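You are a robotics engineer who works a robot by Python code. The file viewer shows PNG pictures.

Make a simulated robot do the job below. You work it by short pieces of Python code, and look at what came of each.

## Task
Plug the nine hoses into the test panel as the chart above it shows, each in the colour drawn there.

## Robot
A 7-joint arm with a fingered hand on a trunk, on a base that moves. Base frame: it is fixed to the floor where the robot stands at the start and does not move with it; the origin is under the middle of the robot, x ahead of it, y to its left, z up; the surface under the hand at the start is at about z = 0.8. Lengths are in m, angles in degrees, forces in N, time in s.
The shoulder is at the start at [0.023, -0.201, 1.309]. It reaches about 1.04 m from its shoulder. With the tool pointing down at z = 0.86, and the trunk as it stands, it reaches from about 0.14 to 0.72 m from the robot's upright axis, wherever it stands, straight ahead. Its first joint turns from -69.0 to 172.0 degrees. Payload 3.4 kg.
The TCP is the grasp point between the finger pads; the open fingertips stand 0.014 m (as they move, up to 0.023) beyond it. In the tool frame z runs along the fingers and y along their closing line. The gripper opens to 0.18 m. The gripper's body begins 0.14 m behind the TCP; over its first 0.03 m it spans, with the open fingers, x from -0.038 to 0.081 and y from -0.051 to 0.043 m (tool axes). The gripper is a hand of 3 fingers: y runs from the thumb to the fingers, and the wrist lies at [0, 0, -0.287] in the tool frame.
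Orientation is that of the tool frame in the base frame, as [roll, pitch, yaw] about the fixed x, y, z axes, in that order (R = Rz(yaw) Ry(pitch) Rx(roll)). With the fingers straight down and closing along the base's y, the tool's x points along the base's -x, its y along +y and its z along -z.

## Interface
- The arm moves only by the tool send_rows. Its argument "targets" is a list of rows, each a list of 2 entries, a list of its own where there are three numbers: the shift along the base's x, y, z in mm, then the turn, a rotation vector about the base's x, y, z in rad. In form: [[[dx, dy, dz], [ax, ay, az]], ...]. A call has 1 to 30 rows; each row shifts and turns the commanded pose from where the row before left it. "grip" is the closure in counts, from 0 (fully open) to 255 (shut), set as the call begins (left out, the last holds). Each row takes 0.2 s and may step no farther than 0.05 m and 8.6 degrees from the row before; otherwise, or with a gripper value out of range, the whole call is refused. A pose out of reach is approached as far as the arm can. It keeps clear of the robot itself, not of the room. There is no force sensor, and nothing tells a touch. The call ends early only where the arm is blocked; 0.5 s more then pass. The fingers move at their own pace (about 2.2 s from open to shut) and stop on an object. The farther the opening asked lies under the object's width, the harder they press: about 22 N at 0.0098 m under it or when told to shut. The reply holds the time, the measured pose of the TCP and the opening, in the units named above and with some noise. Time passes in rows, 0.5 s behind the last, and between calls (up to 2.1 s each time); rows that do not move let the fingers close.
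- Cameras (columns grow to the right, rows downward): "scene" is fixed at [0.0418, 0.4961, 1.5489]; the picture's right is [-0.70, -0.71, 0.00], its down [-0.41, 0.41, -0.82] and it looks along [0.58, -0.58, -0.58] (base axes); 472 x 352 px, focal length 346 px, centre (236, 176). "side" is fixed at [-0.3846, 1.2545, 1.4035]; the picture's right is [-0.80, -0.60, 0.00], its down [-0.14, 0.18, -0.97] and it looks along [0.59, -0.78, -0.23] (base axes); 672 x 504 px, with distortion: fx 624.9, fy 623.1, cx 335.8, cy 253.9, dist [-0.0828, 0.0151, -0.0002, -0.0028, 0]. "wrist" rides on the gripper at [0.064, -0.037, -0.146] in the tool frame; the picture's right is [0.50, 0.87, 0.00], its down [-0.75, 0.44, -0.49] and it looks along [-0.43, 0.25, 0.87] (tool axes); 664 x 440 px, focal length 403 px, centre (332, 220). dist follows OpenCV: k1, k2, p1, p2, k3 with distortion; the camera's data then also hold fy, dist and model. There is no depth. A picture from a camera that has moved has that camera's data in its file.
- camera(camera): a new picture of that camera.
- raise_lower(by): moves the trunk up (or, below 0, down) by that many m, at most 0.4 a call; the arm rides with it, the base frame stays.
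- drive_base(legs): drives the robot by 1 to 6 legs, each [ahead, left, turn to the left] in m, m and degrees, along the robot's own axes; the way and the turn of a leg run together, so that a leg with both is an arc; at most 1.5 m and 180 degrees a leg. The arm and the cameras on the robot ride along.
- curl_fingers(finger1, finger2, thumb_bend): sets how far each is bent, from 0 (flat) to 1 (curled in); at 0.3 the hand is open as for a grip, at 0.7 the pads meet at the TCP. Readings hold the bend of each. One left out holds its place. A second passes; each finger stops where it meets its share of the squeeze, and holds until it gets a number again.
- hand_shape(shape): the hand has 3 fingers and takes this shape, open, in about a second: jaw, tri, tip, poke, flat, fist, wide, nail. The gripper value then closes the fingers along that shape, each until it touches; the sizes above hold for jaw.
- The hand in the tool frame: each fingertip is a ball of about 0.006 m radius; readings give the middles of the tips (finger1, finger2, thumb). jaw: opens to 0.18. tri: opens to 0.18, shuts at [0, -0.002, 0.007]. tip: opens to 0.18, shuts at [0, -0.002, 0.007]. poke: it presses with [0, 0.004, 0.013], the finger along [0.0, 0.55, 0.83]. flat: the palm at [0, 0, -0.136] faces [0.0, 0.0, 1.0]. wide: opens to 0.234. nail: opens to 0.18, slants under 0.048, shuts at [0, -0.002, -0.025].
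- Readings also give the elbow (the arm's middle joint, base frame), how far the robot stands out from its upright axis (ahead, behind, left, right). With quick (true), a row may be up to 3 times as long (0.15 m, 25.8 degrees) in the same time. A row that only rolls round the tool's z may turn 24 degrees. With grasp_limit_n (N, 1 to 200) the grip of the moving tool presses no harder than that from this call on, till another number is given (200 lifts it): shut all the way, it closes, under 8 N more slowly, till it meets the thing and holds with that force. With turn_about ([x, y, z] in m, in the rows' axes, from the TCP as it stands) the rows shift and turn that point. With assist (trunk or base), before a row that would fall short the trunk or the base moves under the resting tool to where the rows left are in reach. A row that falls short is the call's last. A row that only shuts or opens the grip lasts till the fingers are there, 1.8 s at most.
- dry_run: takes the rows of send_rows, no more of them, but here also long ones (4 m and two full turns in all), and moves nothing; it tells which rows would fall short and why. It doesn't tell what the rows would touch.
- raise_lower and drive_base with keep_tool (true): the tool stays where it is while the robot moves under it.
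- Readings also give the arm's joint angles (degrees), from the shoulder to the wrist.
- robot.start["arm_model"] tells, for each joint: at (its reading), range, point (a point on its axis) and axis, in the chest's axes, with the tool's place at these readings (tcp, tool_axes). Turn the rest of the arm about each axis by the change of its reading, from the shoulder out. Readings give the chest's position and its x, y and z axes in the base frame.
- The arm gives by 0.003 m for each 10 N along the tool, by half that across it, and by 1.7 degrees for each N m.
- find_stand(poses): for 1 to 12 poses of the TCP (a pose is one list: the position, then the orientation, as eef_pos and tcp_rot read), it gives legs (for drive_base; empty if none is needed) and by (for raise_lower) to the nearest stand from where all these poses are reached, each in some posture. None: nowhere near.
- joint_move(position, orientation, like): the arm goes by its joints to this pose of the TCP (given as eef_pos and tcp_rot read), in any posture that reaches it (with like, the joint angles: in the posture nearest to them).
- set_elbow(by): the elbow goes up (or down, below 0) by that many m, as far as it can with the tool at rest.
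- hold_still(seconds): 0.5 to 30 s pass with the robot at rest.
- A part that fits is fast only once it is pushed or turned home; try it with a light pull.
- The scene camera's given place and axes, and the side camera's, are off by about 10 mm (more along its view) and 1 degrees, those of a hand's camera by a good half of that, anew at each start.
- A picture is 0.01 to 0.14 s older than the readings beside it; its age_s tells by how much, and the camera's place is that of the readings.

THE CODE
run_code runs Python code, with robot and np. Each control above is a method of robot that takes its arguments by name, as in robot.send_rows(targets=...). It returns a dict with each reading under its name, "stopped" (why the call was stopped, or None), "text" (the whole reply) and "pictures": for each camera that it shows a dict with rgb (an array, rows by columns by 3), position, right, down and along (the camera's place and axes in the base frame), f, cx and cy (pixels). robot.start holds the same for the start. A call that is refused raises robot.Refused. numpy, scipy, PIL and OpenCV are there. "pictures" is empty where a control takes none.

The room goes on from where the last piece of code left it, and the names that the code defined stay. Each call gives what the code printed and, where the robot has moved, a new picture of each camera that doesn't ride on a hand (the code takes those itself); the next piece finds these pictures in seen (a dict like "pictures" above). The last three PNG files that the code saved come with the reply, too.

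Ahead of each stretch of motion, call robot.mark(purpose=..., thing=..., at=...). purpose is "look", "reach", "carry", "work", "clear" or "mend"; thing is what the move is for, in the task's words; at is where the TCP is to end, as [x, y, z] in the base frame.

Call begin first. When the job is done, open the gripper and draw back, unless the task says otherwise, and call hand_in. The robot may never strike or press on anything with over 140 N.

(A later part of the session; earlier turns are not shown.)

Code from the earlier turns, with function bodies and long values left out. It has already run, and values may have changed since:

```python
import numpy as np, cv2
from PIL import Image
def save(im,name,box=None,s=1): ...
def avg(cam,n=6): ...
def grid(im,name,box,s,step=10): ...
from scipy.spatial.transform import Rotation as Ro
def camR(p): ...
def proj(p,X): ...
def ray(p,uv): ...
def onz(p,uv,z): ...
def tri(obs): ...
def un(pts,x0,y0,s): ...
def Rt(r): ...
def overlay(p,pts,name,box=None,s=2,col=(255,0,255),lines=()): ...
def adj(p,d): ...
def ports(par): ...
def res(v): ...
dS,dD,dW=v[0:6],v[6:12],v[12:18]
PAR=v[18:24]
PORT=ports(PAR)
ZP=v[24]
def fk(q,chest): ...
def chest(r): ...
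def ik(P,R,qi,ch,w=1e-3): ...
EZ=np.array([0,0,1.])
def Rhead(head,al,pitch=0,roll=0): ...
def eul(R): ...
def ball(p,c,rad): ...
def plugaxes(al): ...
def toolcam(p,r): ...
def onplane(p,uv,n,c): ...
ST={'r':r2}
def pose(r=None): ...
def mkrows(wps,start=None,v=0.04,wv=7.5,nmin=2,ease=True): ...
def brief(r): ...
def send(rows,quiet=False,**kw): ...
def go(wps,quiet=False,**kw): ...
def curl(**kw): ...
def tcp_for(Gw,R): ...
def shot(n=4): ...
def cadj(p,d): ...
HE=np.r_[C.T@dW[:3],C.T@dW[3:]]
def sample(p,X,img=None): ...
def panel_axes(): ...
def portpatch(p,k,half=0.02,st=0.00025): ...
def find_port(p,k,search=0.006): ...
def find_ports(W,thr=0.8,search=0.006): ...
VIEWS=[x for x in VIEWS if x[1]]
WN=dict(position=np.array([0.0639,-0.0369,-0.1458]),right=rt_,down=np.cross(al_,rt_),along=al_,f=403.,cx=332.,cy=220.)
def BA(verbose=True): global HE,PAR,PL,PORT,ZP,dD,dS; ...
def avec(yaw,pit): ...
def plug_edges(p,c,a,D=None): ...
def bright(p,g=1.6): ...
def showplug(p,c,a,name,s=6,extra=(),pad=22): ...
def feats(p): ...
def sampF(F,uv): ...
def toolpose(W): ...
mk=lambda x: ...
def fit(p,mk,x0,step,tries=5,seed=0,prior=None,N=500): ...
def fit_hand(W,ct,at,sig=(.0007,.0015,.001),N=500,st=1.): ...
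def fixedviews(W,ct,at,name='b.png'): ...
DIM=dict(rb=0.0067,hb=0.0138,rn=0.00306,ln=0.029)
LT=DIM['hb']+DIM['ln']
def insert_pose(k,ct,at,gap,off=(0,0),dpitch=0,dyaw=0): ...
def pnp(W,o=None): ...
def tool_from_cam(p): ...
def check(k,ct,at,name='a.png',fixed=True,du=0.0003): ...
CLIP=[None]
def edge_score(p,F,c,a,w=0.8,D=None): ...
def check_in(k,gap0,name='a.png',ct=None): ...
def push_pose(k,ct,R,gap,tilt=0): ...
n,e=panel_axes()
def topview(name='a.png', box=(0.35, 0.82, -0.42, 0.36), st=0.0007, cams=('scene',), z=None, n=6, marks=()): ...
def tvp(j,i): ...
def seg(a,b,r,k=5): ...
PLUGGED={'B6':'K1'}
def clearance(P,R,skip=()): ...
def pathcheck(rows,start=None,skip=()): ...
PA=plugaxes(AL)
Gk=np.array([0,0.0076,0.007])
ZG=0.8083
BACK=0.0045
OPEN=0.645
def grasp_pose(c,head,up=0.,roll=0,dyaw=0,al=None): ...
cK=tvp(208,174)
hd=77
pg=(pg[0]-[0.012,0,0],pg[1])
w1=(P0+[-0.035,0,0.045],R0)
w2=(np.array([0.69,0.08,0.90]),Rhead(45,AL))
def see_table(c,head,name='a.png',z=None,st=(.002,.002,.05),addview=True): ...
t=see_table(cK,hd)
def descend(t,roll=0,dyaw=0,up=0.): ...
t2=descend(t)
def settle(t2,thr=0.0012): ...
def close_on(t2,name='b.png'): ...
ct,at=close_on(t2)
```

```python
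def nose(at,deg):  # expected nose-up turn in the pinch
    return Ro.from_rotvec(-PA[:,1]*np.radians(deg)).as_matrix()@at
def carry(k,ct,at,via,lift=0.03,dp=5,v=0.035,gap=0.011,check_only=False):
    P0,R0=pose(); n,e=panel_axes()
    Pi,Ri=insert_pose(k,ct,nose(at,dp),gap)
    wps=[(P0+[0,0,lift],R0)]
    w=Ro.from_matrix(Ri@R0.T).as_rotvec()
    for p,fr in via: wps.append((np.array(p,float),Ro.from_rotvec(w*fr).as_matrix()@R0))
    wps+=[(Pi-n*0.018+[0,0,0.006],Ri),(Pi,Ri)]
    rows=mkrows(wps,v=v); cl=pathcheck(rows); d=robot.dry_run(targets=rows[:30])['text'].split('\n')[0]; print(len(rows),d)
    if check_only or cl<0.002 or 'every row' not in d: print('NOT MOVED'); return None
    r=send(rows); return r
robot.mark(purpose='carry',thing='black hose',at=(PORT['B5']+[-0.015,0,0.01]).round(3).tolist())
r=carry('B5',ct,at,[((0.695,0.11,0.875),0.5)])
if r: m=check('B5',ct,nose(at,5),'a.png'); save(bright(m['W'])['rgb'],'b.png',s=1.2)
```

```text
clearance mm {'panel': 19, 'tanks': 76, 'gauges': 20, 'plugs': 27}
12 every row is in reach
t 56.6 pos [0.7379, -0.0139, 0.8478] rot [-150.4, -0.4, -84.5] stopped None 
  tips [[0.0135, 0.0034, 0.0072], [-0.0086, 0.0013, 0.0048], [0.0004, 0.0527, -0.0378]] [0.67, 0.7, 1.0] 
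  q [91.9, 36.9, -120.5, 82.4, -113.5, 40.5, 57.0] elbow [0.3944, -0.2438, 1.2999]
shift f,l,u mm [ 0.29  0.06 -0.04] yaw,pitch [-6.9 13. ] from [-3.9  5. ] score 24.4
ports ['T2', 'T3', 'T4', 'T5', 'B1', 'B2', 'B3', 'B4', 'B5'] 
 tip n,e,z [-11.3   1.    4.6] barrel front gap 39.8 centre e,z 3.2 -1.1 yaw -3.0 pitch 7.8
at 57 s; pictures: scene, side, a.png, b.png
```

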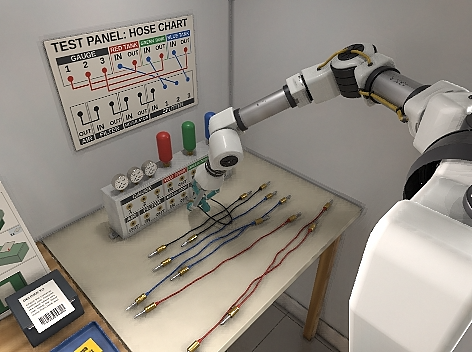

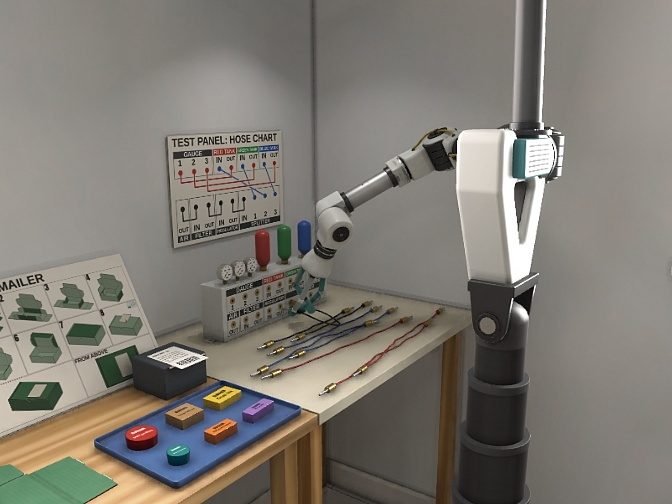

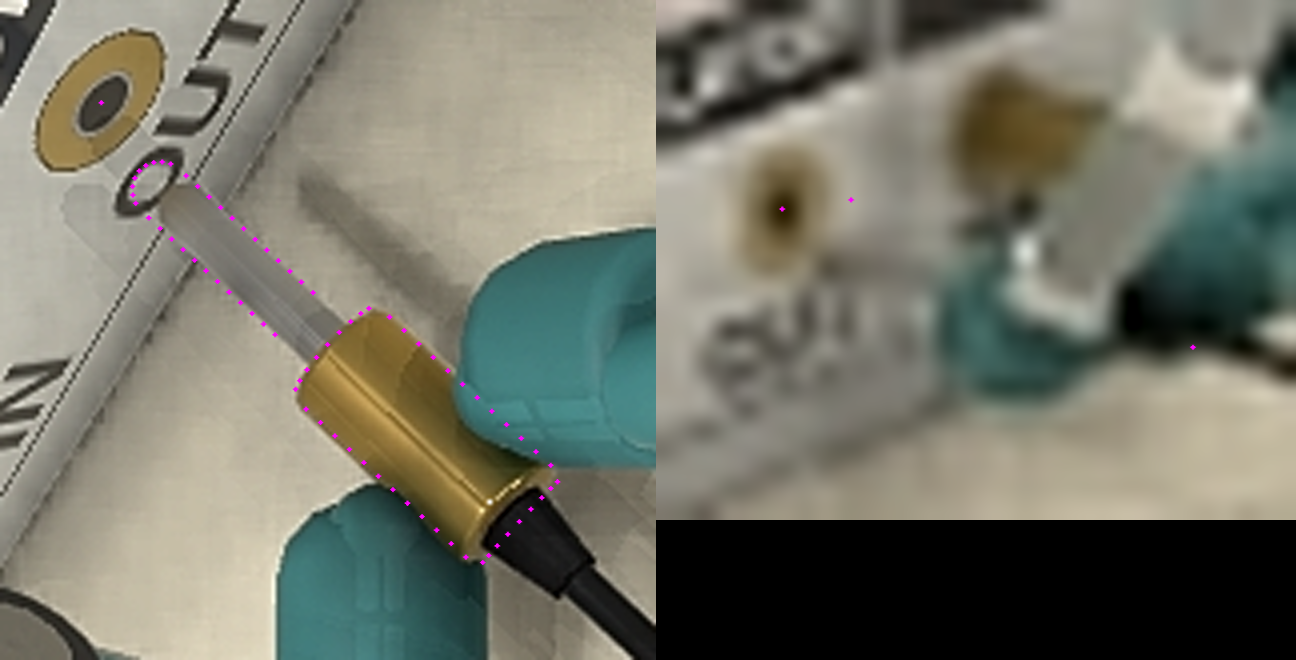

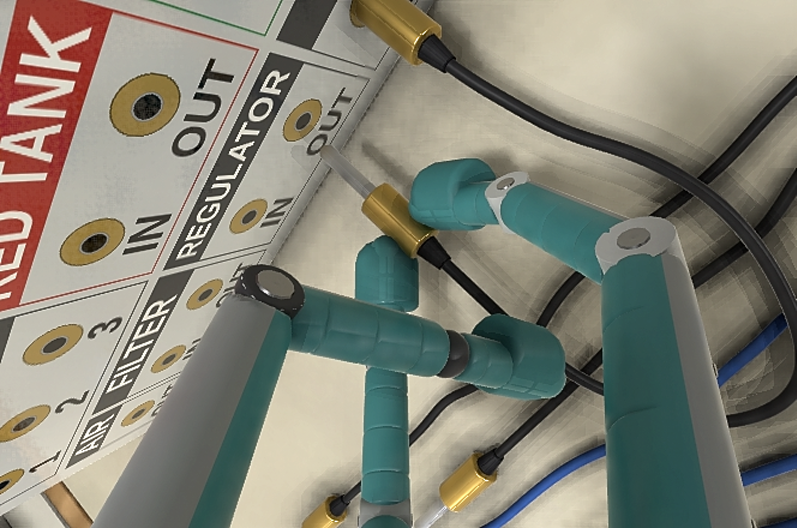

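```python
NOFRONT=[False]
def edge_score(p,F,c,a,w=0.8,D=None):
    X,uv,nn,tag=plug_edges(p,c,a,D)
    fi=sampF(F,uv-nn*w); fo=sampF(F,uv+nn*w); d=fi-fo
    brass=np.isin(tag,['b','f','r'])
    sb=np.tanh(d[:,1]/0.2)*(fi[:,2]<0.03)*np.where(fo[:,2]>0.05,0.3,1)
    sn=np.tanh(np.sqrt((d[:,0]/0.6)**2+(d[:,1]/0.08)**2))*(fi[:,2]<0.04)*(fi[:,1]<0.1)*np.where(d[:,1]>0.02,0.4,1)
    s=np.where(brass,sb,np.minimum(sn,0.45))
    if NOFRONT[0]: s=s*(tag!='f')*np.where(tag=='r',2,1)
    if CLIP[0] is not None:
        return (s*(brass|((X-CLIP[0][0])@CLIP[0][1]<-0.003))).sum()
    v=c-p['position']; sd=np.cross(a,v); sd/=np.linalg.norm(sd)
    mid=np.array([c+a*t+sd*q for t in(.024,.028,.032) for q in(-.0018,0,.0018)]); end=np.array([c+a*(LT-t)+sd*q for t in(.002,.0035,.005) for q in(-.001,0,.001)])
    L=sampF(F,proj(p,np.r_[mid,end]))[:,0]; ref=np.median(L[:9]); e_=L[9:]
    return s.sum()-0.5*np.tanh(np.maximum(np.abs(e_-ref)-0.12,0)/0.3).sum()
def report(k,P,R,c2,a2):
    n,e=panel_axes(); cw=P+R@c2; aw=R@a2; tip=cw+aw*LT-PORT[k]; cc=cw-PORT[k]
    print(' tip n,e,z',np.round([tip@n*1e3,tip@e*1e3,tip[2]*1e3],1),'centre e,z %.1f %.1f'%(cc@e*1e3,cc[2]*1e3),'yaw %.1f pitch %.1f'%(np.degrees(np.arcsin(aw@e)),np.degrees(np.arcsin(aw[2]))))
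    return cw,aw
def check(k,ct,at,name='a.png',du=0.0004,tip=None,W=None):
    W=W or shot(10); Wp,o=pnp(W); P,R=tool_from_cam(Wp); n,e=panel_axes()
    Wt=cadj({**W,**WN},HE); a0=PA.T@at; y0=np.arctan2(a0[1],a0[0]); p0=np.arcsin(a0[2])
    mkh=lambda x:(ct+PA@x[:3],PA@avec(x[3],x[4]))
    def pr(x):
        v=0.15*((x[1]/.001)**2+(x[0]/.004)**2+(x[2]/du)**2)
        if tip is not None:
            c_,a_=mkh(x); v+=0.5*np.sum((proj(Wt,c_+a_*(LT-DIM['rn']))[0]-tip)**2)
        return v
    x,sc=fit(Wt,mkh,[0,0,0,y0,p0],[.0007,.0004,.0003,.03,.06],prior=pr,N=600,tries=10); c2,a2=mkh(x)
    print('ports',len(o),'shift f,l,u mm',(x[:3]*1000).round(2),'yaw,pitch in hand',np.degrees(x[3:]).round(1),'score',round(sc,1))
    cw,aw=report(k,P,R,c2,a2)
    X=plug_edges(Wp,cw,aw)[0]; allu=proj(Wp,np.r_[X,[PORT[k]]]); lo=np.maximum(allu.min(0)-18,0).astype(int); hi=(allu.max(0)+12).astype(int)
    g=min(2.2,160/np.median(W['rgb'][lo[1]:hi[1],lo[0]:hi[0]].max(-1)))
    A=overlay(bright(Wp,g),list(X[::2])+[PORT[k]],None,(lo[0],lo[1],hi[0],hi[1]),4.5); print('box',lo,'x4.5')
    Bs=[]
    for cam,d in(('side',dD),('scene',dS)):
        p=adj(avg(cam,12),d); u=proj(p,cw+aw*0.012)[0].astype(int); box=(u[0]-16,u[1]-11,u[0]+16,u[1]+11)
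        sub=p['rgb'][box[1]:box[3],box[0]:box[2]]
        Bs.append(overlay(bright(p,min(2.2,170/np.median(sub.max(-1)))),[PORT[k],cw-aw*.026,cw+aw*.04],None,box,15))
    B=np.concatenate(Bs,0); h=max(A.shape[0],B.shape[0])
    Image.fromarray(np.concatenate([np.pad(I,((0,h-I.shape[0]),(0,0),(0,0))) for I in(A,B)],1)).save(name)
    return dict(W=W,Wp=Wp,P=P,R=R,ct=c2,at=a2,o=o,lo=lo)
m=check('B5',ct,at)
```

```text
ports 9 shift f,l,u mm [-0.09  0.32  0.12] yaw,pitch in hand [-3.   2.1] score 24.0
 tip n,e,z [-11.3   4.   -3.4] centre e,z 3.5 -0.9 yaw 0.7 pitch -3.2
box [234  82] x4.5
at 57 s; pictures: a.png
```

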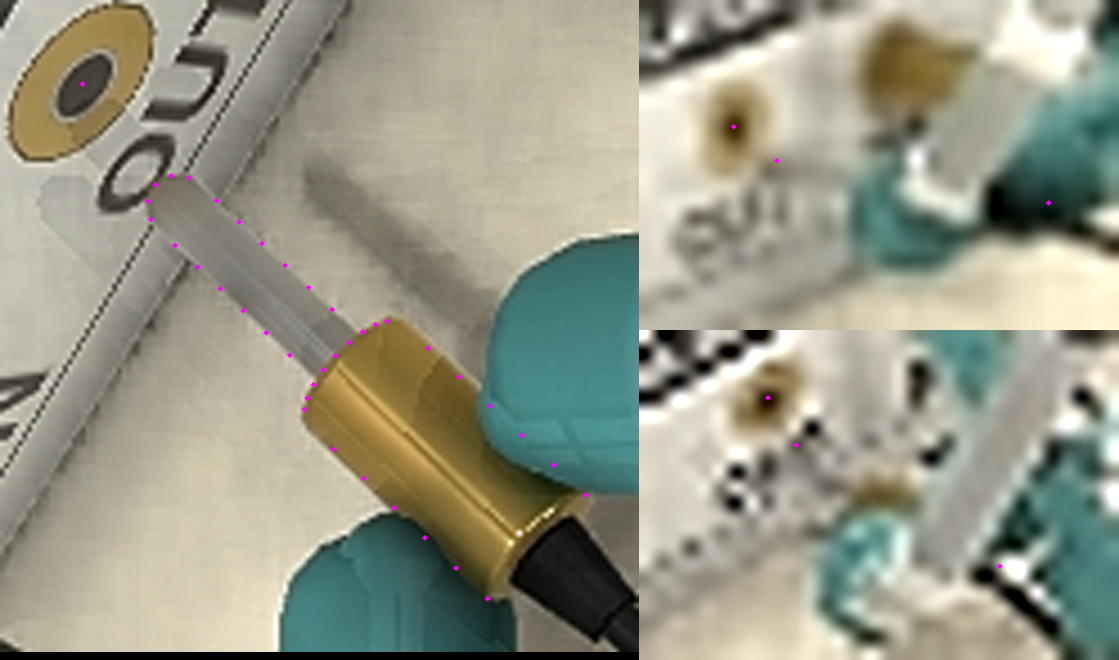

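```python
m=check('B5',ct+PA@[0,0,-0.0015],m['at'],W=m['W'],du=0.0002)
ct,at=m['ct'],m['at']
def check_in(k,gap0,name='a.png',ct=None,quiet=False):
    W=shot(5); Wp,o=pnp(W); P,R=tool_from_cam(Wp); n,e=panel_axes()
    CLIP[0]=(PORT[k],n)
    def mk(x):
        a=avec(PAR[3]+x[1],x[2]); return PORT[k]+e*x[3]-a*(x[0]+DIM['hb']),a
    pr=lambda x:0.15*((x[2]/.012)**2+(x[3]/.0005)**2)
    x,sc=fit(Wp,mk,[gap0,0,0,0],[.002,.02,.01,.0003],prior=pr,N=400)
    if x[0]<0.0035:
        NOFRONT[0]=True; x,sc=fit(Wp,mk,[max(x[0],0),0,0,0],[.001,.015,.01,.0003],prior=pr,N=200); NOFRONT[0]=False
    CLIP[0]=None
    cw,aw=mk(x); c2,a2=R.T@(cw-P),R.T@aw
    tp=np.array(ST['r']['fingertips'][:2]); b=P+R@tp.mean(0)-cw
    if not quiet: print('gap %.1f yaw %.1f pitch %.1f sc %.0f np %d'%(x[0]*1e3,np.degrees(x[1]),np.degrees(x[2]),sc,len(o)),'| balls from centre n,e,z',np.round([b@n*1e3,b@e*1e3,b[2]*1e3],1),'| tips',(tp*1e3).round(1).tolist())
    if name: showplug(Wp,cw,aw,name,3.5,extra=[PORT[k]],pad=20)
    return dict(W=W,Wp=Wp,P=P,R=R,ct=c2,at=a2,o=o,gap=x[0],balls=b)
robot.mark(purpose='work',thing='black hose',at=(PORT['B5']+[-0.015,0,0.01]).round(3).tolist())
w1=insert_pose('B5',ct,at,0.004); w2=insert_pose('B5',ct,at,-0.007)
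rows=mkrows([w1],start=(m['P'],m['R']),v=0.004,wv=2,ease=False)+mkrows([w2],start=w1,v=0.004,ease=False)
r=send(rows); m=check_in('B5',0.022,'b.png'); print('hand err',((m['P']-w2[0])*1e3).round(1))
```

```text
ports 9 shift f,l,u mm [0.58 0.7  0.03] yaw,pitch in hand [-2.6  2.6] score 24.8
 tip n,e,z [-10.7   4.7  -4.6] centre e,z 3.9 -2.6 yaw 1.1 pitch -2.6
box [234  82] x4.5
t 57.9 pos [0.7546, -0.0173, 0.8511] rot [-147.6, 0.0, -85.6] stopped None 
  tips [[0.0135, 0.0034, 0.0072], [-0.0086, 0.0013, 0.0048], [0.0004, 0.0527, -0.0378]] [0.67, 0.7, 1.0] 
  q [91.2, 36.7, -119.7, 81.4, -117.1, 39.3, 60.1] elbow [0.3981, -0.2464, 1.2952]
gap 23.4 yaw -0.1 pitch 0.6 sc 20 np 7 | balls from centre n,e,z [-4.6  0.8  3.1] | tips [[13.5, 3.4, 7.2], [-8.6, 1.3, 4.8]]
hand err [-1.8 -0.4  0.1]
at 58 s; pictures: scene, side, a.png, b.png
```

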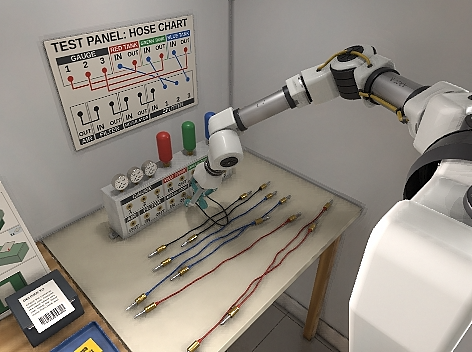

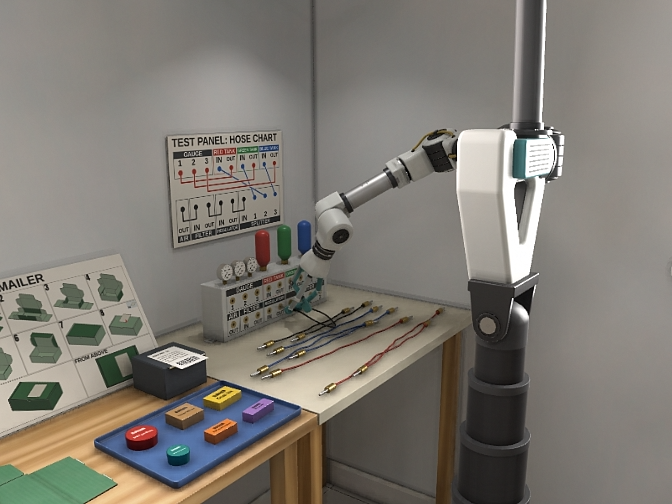

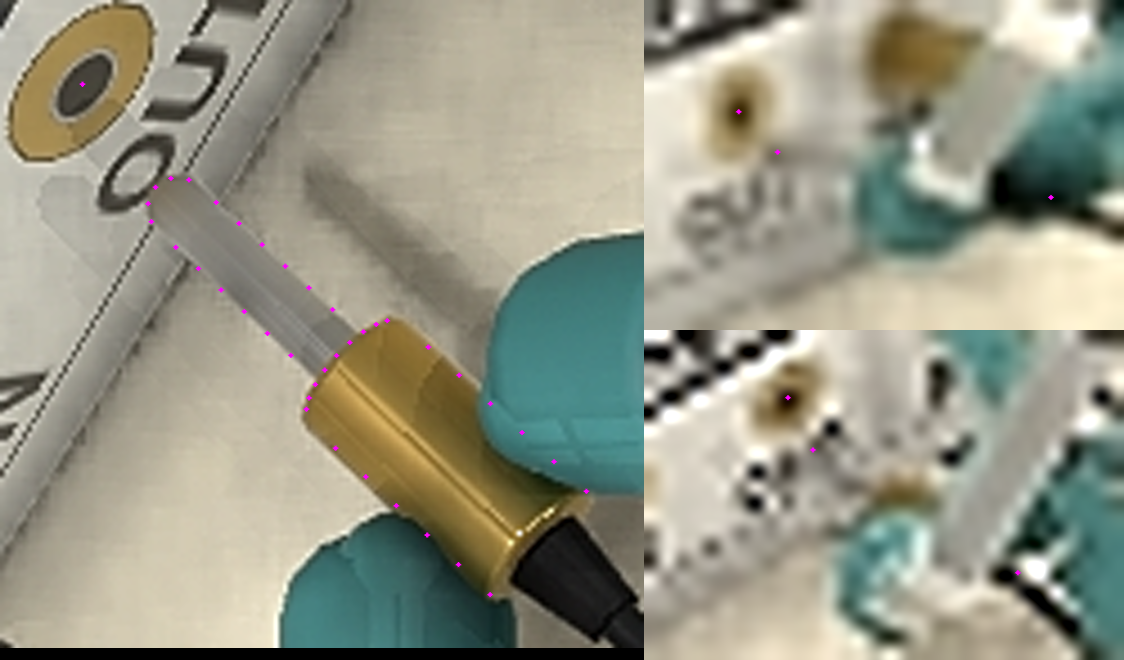

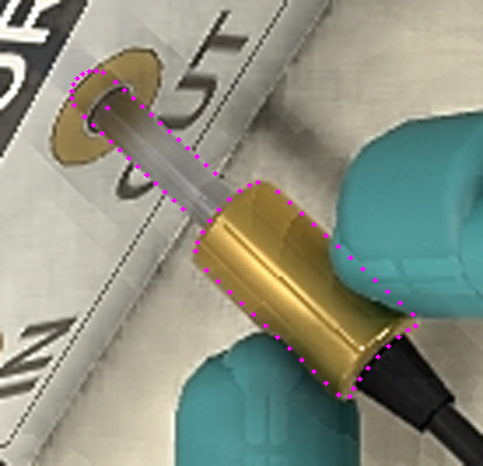

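```python
P0=m['P']; g0=m['gap']; b0=m['balls']; tot=0; zoff=0; 
for i in range(8):
    L=max(0,tot-(g0-m['gap'])*1e3); zt=min(3.5,0.3*(L+2)); dz=zt-zoff; zoff=zt
    r=send([[(n*4+EZ*dz).tolist(),[0,0,0]]],quiet=True); tot+=4
    m=check_in('B5',max(0,m['gap']-0.003),'a.png'); print('   cmd',tot,'z %.1f'%zoff,'hand',((m['P']-P0)*1e3).round(1))
    if (m['balls']-b0)@n>0.0035 or m['gap']<0.0006: break
```

```text
gap 20.6 yaw 2.2 pitch -0.3 sc 18 np 6 | balls from centre n,e,z [-3.4  1.3  1.9] | tips [[13.5, 3.4, 7.2], [-8.6, 1.3, 4.8]]
   cmd 4 z 0.6 hand [ 4.1 -0.4 -0.7]
gap 19.5 yaw 1.5 pitch -0.1 sc 17 np 5 | balls from centre n,e,z [-2.5  0.2  2. ] | tips [[14.1, 4.5, 7.3], [-8.3, 2.8, 5.3]]
   cmd 8 z 1.0 hand [ 7.  -0.9  0.3]
gap 18.2 yaw 1.6 pitch 0.6 sc 18 np 5 | balls from centre n,e,z [-2.   0.3  3.2] | tips [[13.7, 5.5, 6.5], [-7.9, 5.1, 5.2]]
   cmd 12 z 1.8 hand [10.4 -0.5  1.6]
gap 18.1 yaw 2.4 pitch 0.4 sc 16 np 5 | balls from centre n,e,z [2.9 1.3 5.9] | tips [[12.0, 3.2, 6.1], [-8.2, 5.7, 4.7]]
   cmd 16 z 2.7 hand [15.  -0.7  3.5]
at 60 s; pictures: scene, side, a.png
```

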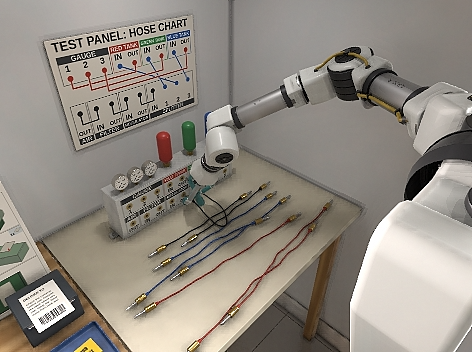

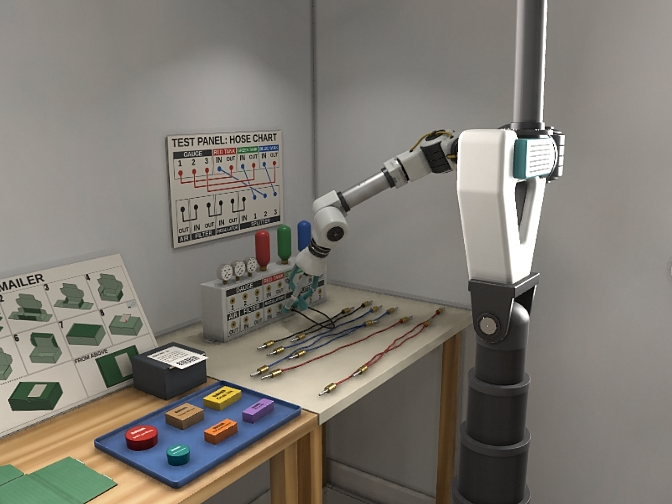

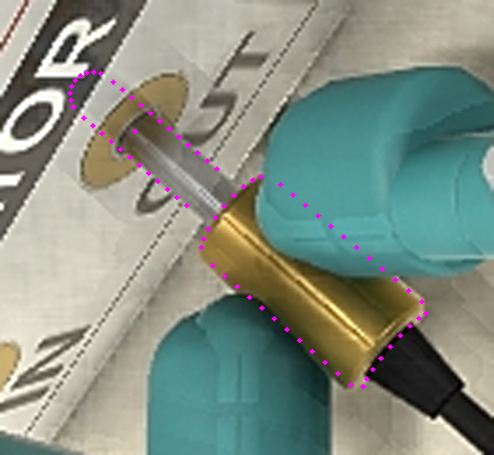

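```python
Gp=np.array([0,0.0025,0.0073]); RP=Rhead(np.degrees(PAR[3]),30)
def behind(k,m,back=0.0075,up=0.001):
    curl(finger1=0.65,finger2=0.65)
    W=shot(4); P,R=tool_from_cam(pnp(W)[0])
    tgt=(PORT[k]-n*(m['gap']+2*DIM['hb']+back)+EZ*up-RP@Gp,RP)
    r=send(mkrows([tgt],start=(P,R),v=0.012,wv=4),quiet=True); print('behind err',((pose()[0]-tgt[0])*1e3).round(1))
    r=curl(finger1=0.71,finger2=0.71)
    return check_in(k,m['gap'],'b.png')
m=behind('B5',m)
P0=m['P']; tot=0; zoff=0
for i in range(8):
    dz=float(np.clip(0.7-m['balls'][2]*1e3,-1.5,1.5))+(1.0 if i<2 else 0); zoff+=dz
    r=send([[(n*2.5+EZ*dz/2).tolist(),[0,0,0]]]*2,quiet=True); tot+=5
    m=check_in('B5',max(0,m['gap']-0.003),'a.png'); lag=tot-(m['P']-P0)@n*1e3; print('   cmd',tot,'z %.1f lag %.1f'%(zoff,lag),'hand',((m['P']-P0)*1e3).round(1))
    if lag>7 or m['gap']<0.0006 or abs(m['balls'][2])>0.004 or m['balls']@n>-0.012: break
```

```text
curl [[0.0159, 0.0089, 0.0067], [-0.016, 0.009, 0.0067], [0.0004, 0.0527, -0.0378]] [0.65, 0.65, 1.0] [0.7706, -0.0194, 0.8523]
behind err [ 0.6 -0.3  0.2]
curl [[0.0058, 0.0027, 0.0069], [-0.0062, 0.0018, 0.0077], [0.0004, 0.0527, -0.0378]] [0.7, 0.7, 1.0] [0.7398, -0.0209, 0.8501]
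gap 18.2 yaw 0.5 pitch -0.5 sc 23 np 6 | balls from centre n,e,z [-22.9   1.2   1.1] | tips [[5.8, 2.7, 6.9], [-6.2, 1.8, 7.7]]
gap 15.8 yaw 1.2 pitch -0.2 sc 22 np 6 | balls from centre n,e,z [-22.   -0.2   2. ] | tips [[6.9, 3.0, 6.4], [-5.6, 2.3, 7.2]]
   cmd 5 z 0.6 lag 1.1 hand [ 3.9 -1.   0.6]
gap 13.0 yaw 1.0 pitch -0.5 sc 21 np 5 | balls from centre n,e,z [-21.5   1.1   0.9] | tips [[6.3, 4.5, 7.1], [-6.8, 4.8, 7.1]]
   cmd 10 z 0.3 lag 1.1 hand [ 8.9 -0.4  0.8]
gap 11.1 yaw 0.5 pitch -0.1 sc 17 np 5 | balls from centre n,e,z [-18.8   0.9   3.5] | tips [[5.7, 4.6, 7.2], [-5.4, 6.1, 7.2]]
   cmd 15 z 0.2 lag 1.1 hand [13.9  0.1  3.7]
gap 10.8 yaw 0.5 pitch -0.2 sc 15 np 5 | balls from centre n,e,z [-17.    0.8   1.8] | tips [[8.1, 4.1, 6.3], [-7.8, 3.6, 6.2]]
   cmd 20 z -1.3 lag 4.7 hand [15.3  0.3  0.4]
gap 1.0 yaw -0.5 pitch 0.5 sc 14 np 4 | balls from centre n,e,z [-16.2   0.    3.2] | tips [[8.0, -1.4, 5.8], [-7.1, -1.5, 6.2]]
   cmd 25 z -2.4 lag 3.6 hand [21.5  0.2 -1.2]
gap -0.8 yaw -0.2 pitch 0.0 sc 13 np 4 | balls from centre n,e,z [-16.3   0.4   2.3] | tips [[8.4, -0.1, 6.0], [-7.4, 0.0, 6.6]]
   cmd 30 z -3.9 lag 5.9 hand [24.1  0.7 -1. ]
at 69 s; pictures: scene, side, b.png, a.png
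```

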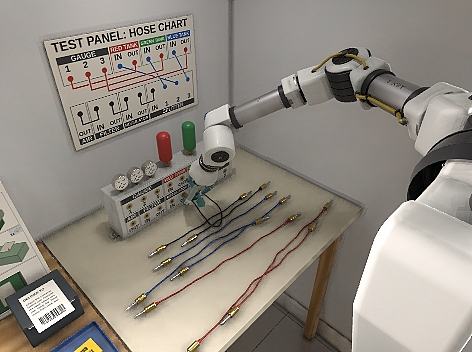

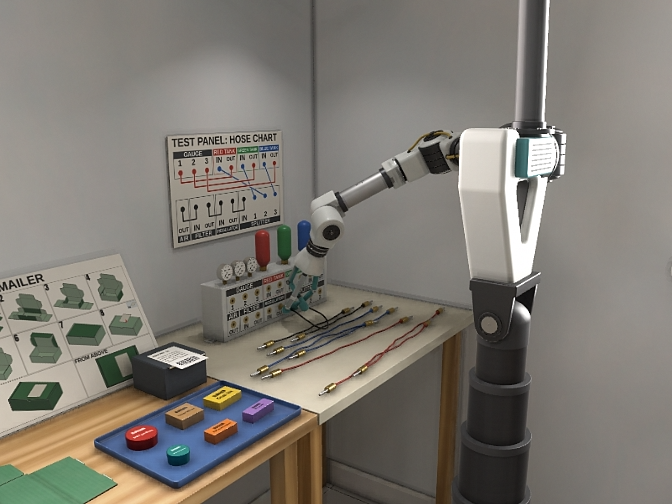

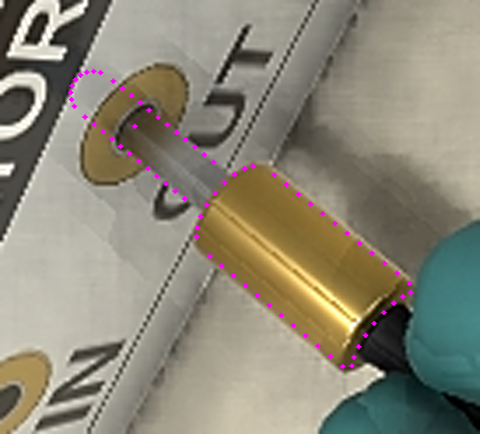

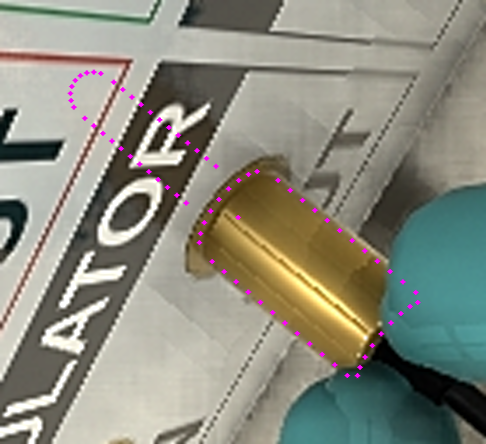

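```python
def tug(k,name='a.png'):
    r=send([[(-n*5).tolist(),[0,0,0]]]*3,quiet=True)
    return check_in(k,0.,name)
m=tug('B5'); PLUGGED['B5']='K1'
topview('b.png',box=(0.52,0.82,-0.33,0.33),st=0.0006,cams=('scene',))
save(bright(m['W'])['rgb'],'c.png',s=1.2)
```

```text
gap -0.6 yaw 0.9 pitch 0.3 sc 16 np 4 | balls from centre n,e,z [-19.9   0.9   1.6] | tips [[6.4, -0.8, 7.2], [-6.2, 0.0, 6.2]]
at 70 s; pictures: scene, side, a.png, b.png, c.png
```

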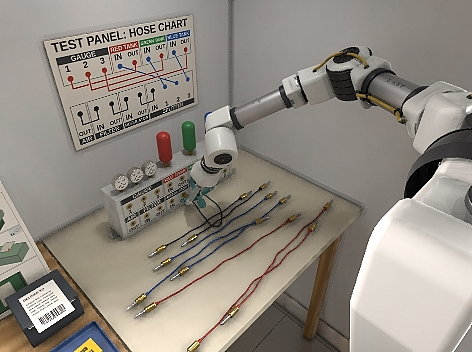

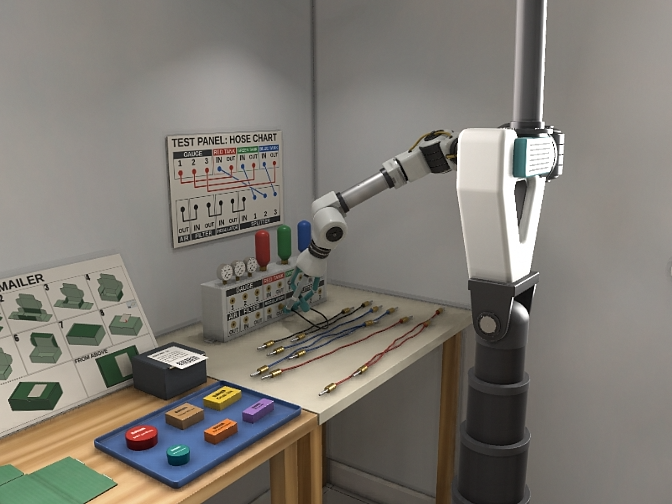

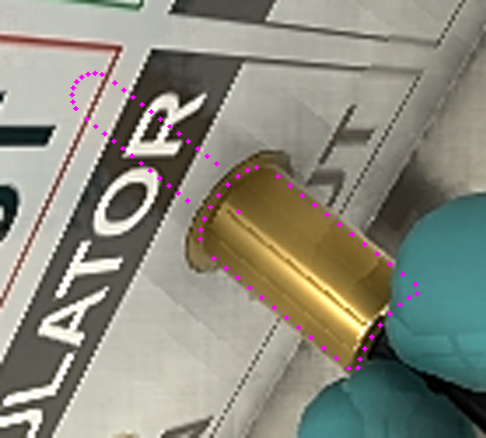

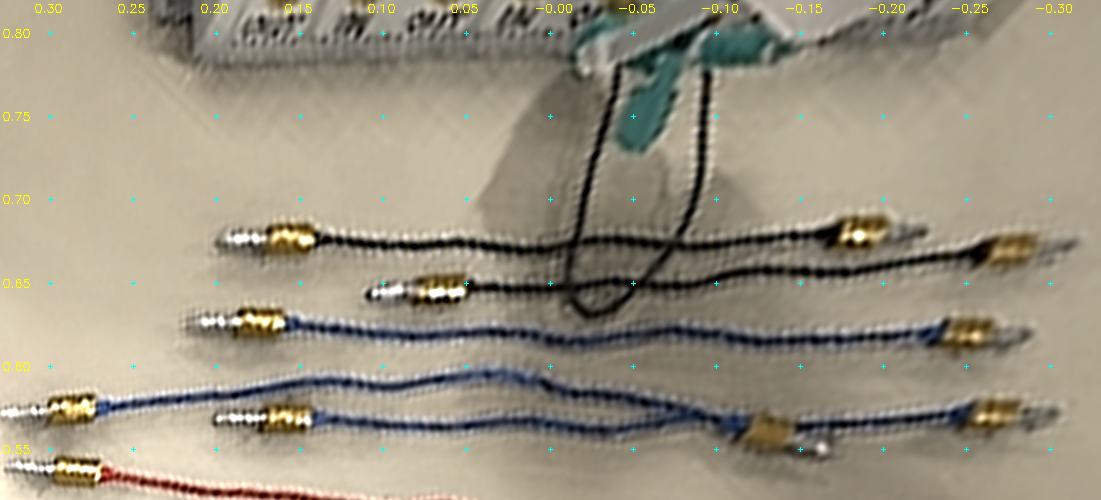

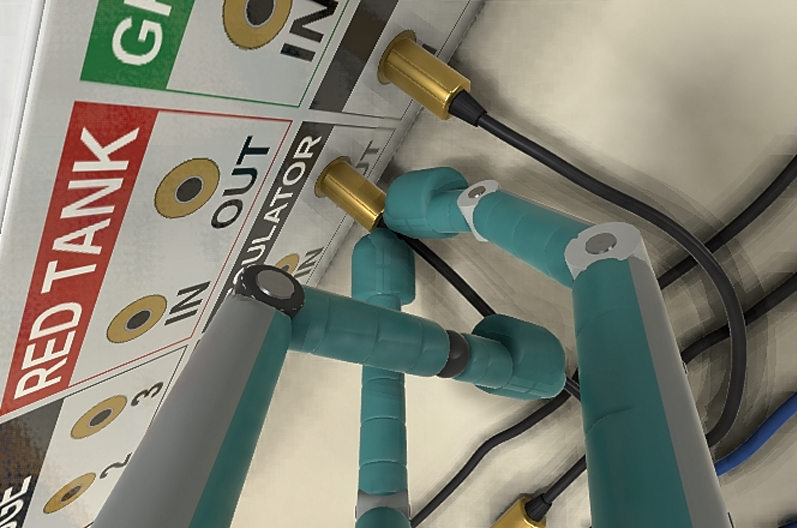

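```python
AL=30; PA=plugaxes(AL); OPEN=0.65; ZG=0.8080; BACK=0.004
def pre_pose(c,head,side=0.018,**kw):
    P,R=grasp_pose(c,head,0.04,**kw); a=avec(np.radians(head),0); l=np.array([-a[1],a[0],0])
    return P-a*0.010-l*side,R
def interpR(R0,R1,fr): return Ro.from_rotvec(Ro.from_matrix(R1@R0.T).as_rotvec()*fr).as_matrix()@R0
def leave_to(c,head,thing,skip,via=None,zmid=0.90,side=0.018,name='a.png',**kw):
    P0,R0=pose(); pg=pre_pose(c,head,side,**kw); g=grasp_pose(c,head,**kw)
    print('at grasp',{k:round(v*1e3) for k,v in clearance(*g).items()})
    w1=(P0+[-0.02,0,0.035],R0)
    if via is None:
        mid=(w1[0]+pg[0])/2; mid[2]=max(mid[2],zmid); mid[0]=min(mid[0],0.70); via=[(mid,0.55)]
    wps=[w1]+[(np.array(p,float),interpR(R0,pg[1],fr)) for p,fr in via]+[pg]
    rows=mkrows(wps); cl=pathcheck(rows,skip=skip); d=robot.dry_run(targets=rows[:30])['text'].split('\n')[0]; print(len(rows),d)
    if cl<0.003 or 'every row' not in d: print('NOT MOVED'); return None
    robot.mark(purpose='clear',thing=ST.get('thing',thing),at=w1[0].round(3).tolist())
    curl(finger1=OPEN,finger2=OPEN)
    robot.mark(purpose='reach',thing=thing,at=g[0].round(3).tolist()); ST['thing']=thing
    r=send(mkrows(wps))
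    return see_table(c,head,name)
t=leave_to(tvp(858,232),-87,'black hose',('B5',))
```

```text
at grasp {'panel': 61, 'tanks': 85, 'gauges': 138, 'plugs': 47}
clearance mm {'panel': 35, 'tanks': 60, 'gauges': 96, 'plugs': 17}
14 every row is in reach
curl [[0.0158, 0.0087, 0.0074], [-0.0146, 0.009, 0.0071], [0.0004, 0.0527, -0.0378]] [0.65, 0.65, 1.0] [0.7571, -0.0211, 0.8451]
t 74.7 pos [0.6612, -0.1755, 0.859] rot [-150.2, -0.3, -177.1] stopped None 
  tips [[0.0158, 0.0087, 0.0074], [-0.0146, 0.009, 0.0071], [0.0004, 0.0527, -0.0378]] [0.65, 0.65, 1.0] 
  q [88.4, 33.3, -115.3, 68.7, -107.3, 82.2, 128.5] elbow [0.4056, -0.2244, 1.2872]
plug [ 0.6823 -0.1844  0.8076] head -89.0 score 28.2 ports 2 tool [ 0.6628 -0.1738  0.8592] read [ 0.6612 -0.1755  0.859 ]
at 75 s; pictures: scene, side, a.png
```

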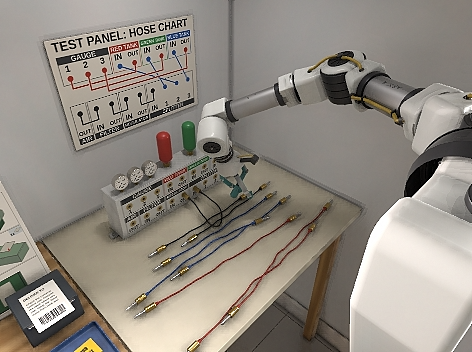

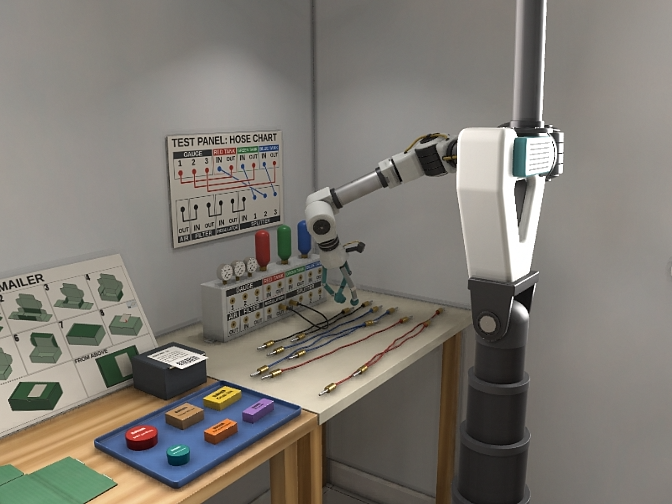

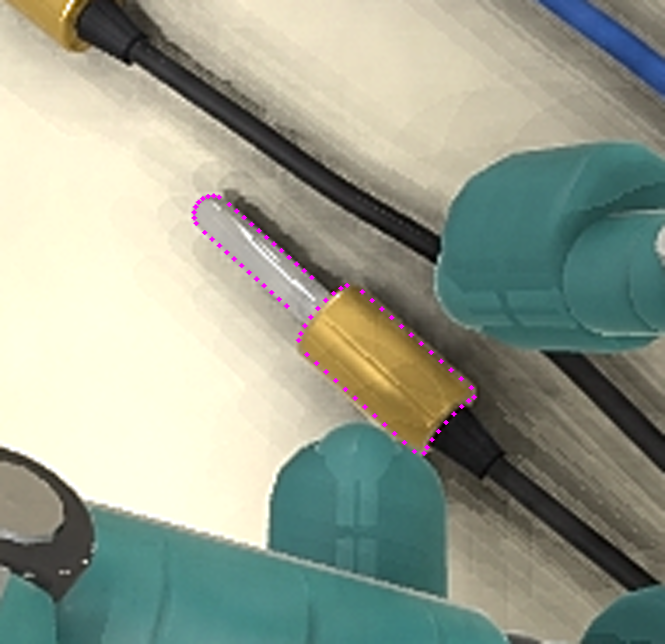

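```python
def close_on(t2,name='b.png',num=0.71):
    r=curl(finger1=num,finger2=num); tp=np.array(r['fingertips'][:2]); mid=tp.mean(0)
    W=shot(5); P,R=toolpose(W)
    ct=t2['ct']; at=t2['at']; b=PA.T@(mid-Gk)
    guess=Gk+PA@np.array([BACK+b[0]+0.0005,b[1],b[2]-0.0025])
    c2,a2,Wt=fit_hand(W,guess,at,sig=(.001,.003,.0004),st=1.3)
    sep=np.linalg.norm(tp[0]-tp[1])
    print('sep %.1f'%(sep*1e3),'centre from balls f,l,u',(PA.T@(c2-mid)*1e3).round(1),'world z %.4f'%(P+R@c2)[2])
    if name: showplug(Wt,c2,a2,name,3,pad=25)
    ST['held']=0.0195<sep<0.026
    return c2,a2
def pick(t,**kw):
    t2=descend(t,**kw); f=PA.T@(t2['ct']-Gk)
    if t2['score']<20 or abs(f[1])>0.004 or f[2]<-0.004: print('CHECK'); ST['held']=False; return t2,None,None
    settle(t2,0.0017); return (t2,)+close_on(t2)
t2,ct,at=pick(t)
if ST['held']:
    robot.mark(purpose='carry',thing='black hose',at=(PORT['B2']+[-0.015,0,0.01]).round(3).tolist())
    r=carry('B2',ct,at,[((0.60,-0.16,0.868),0.15),((0.555,-0.06,0.872),0.45),((0.57,0.05,0.875),0.75),((0.65,0.12,0.875),0.95)],dp=4)
    if r: m=check('B2',ct,nose(at,4),'c.png')
```

```text
down: err [0.5 0.2 0.8] [[0.0154, 0.0081, 0.0066], [-0.0146, 0.009, 0.0071]] None
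plug [ 0.6822 -0.1858  0.8076] head -89.1 score 28.0 ports 1 tool [ 0.6814 -0.183   0.8197] read [ 0.6828 -0.1833  0.8187]
barrel centre from pinch f,l,u [ 5.9  0.8 -2.3] yaw in hand -0.2
curl [[0.012, 0.0043, 0.0091], [-0.0103, 0.0038, 0.009], [0.0004, 0.0527, -0.0378]] [0.67, 0.68, 1.0] [0.6826, -0.1847, 0.8179]
shift f,l,u mm [ 0.3 -0.4  0. ] yaw,pitch [-2.6  1.5] from [-0.2  0.1] score 23.6
sep 22.3 centre from balls f,l,u [ 4.8 -0.4 -2.5] world z 0.8064
clearance mm {'panel': 46, 'tanks': 82, 'gauges': 68, 'plugs': 51}
18 every row is in reach
t 81.8 pos [0.7304, 0.1221, 0.8529] rot [-155.3, 0.4, -85.4] stopped None 
  tips [[0.0121, 0.0064, 0.0092], [-0.0093, 0.0072, 0.0092], [0.0004, 0.0527, -0.0378]] [0.66, 0.67, 1.0] 
  q [90.6, 20.8, -117.3, 75.0, -106.7, 48.8, 61.6] elbow [0.4416, -0.146, 1.2958]
ports 4 shift f,l,u mm [-4.22 -0.99  0.03] yaw,pitch in hand [-1.9 -4.5] score 21.2
 tip n,e,z [-17.4  -1.5  -8.6] centre e,z -2.2 -1.5 yaw 0.9 pitch -9.6
box [221  94] x4.5
at 82 s; pictures: scene, side, a.png, b.png, c.png
```

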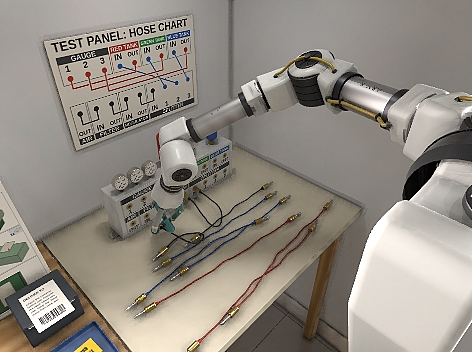

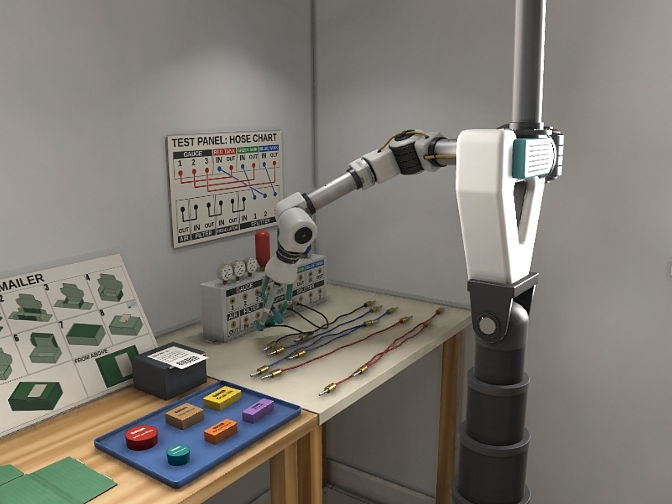

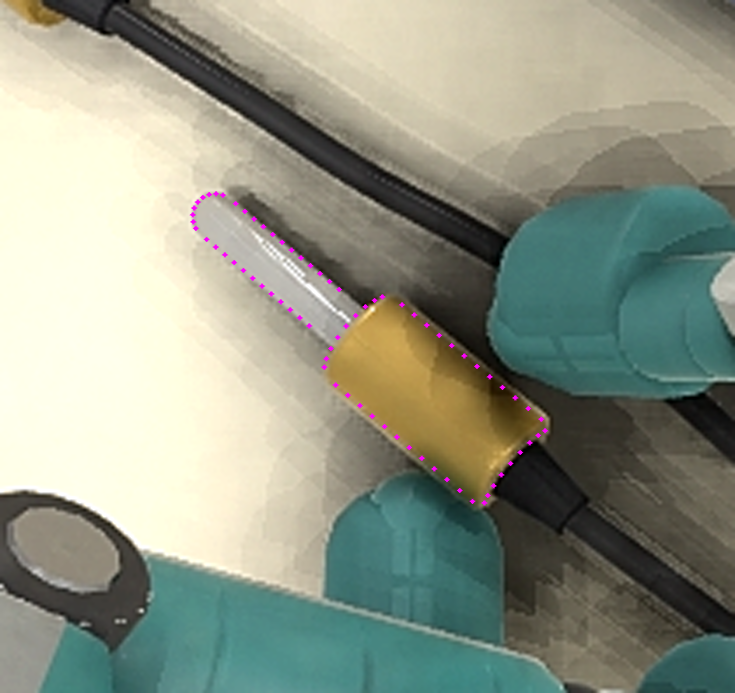

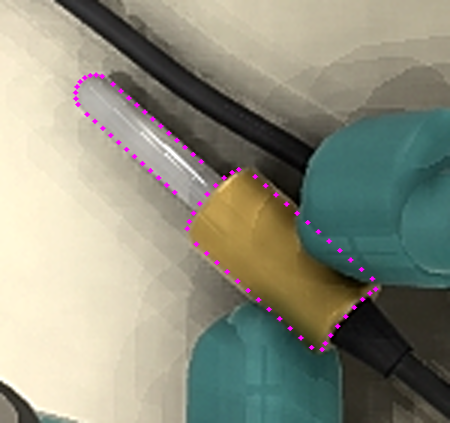

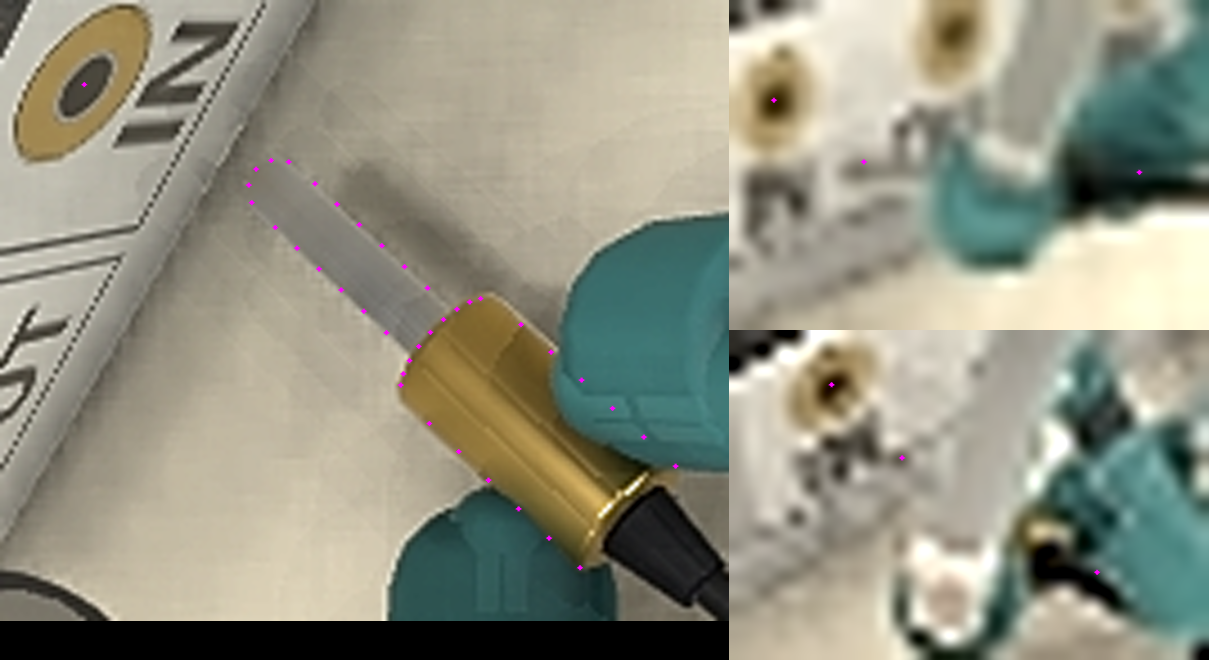

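```python
save(bright(avg('scene',10),1.3)['rgb'],'a.png',(130,180,260,285),9)
save(bright(avg('side',10),1.4)['rgb'],'b.png',(240,285,360,370),9)
save(bright(m['W'])['rgb'],'c.png',s=1.5)
```

```text
at 82 s; pictures: a.png, b.png, c.png
```

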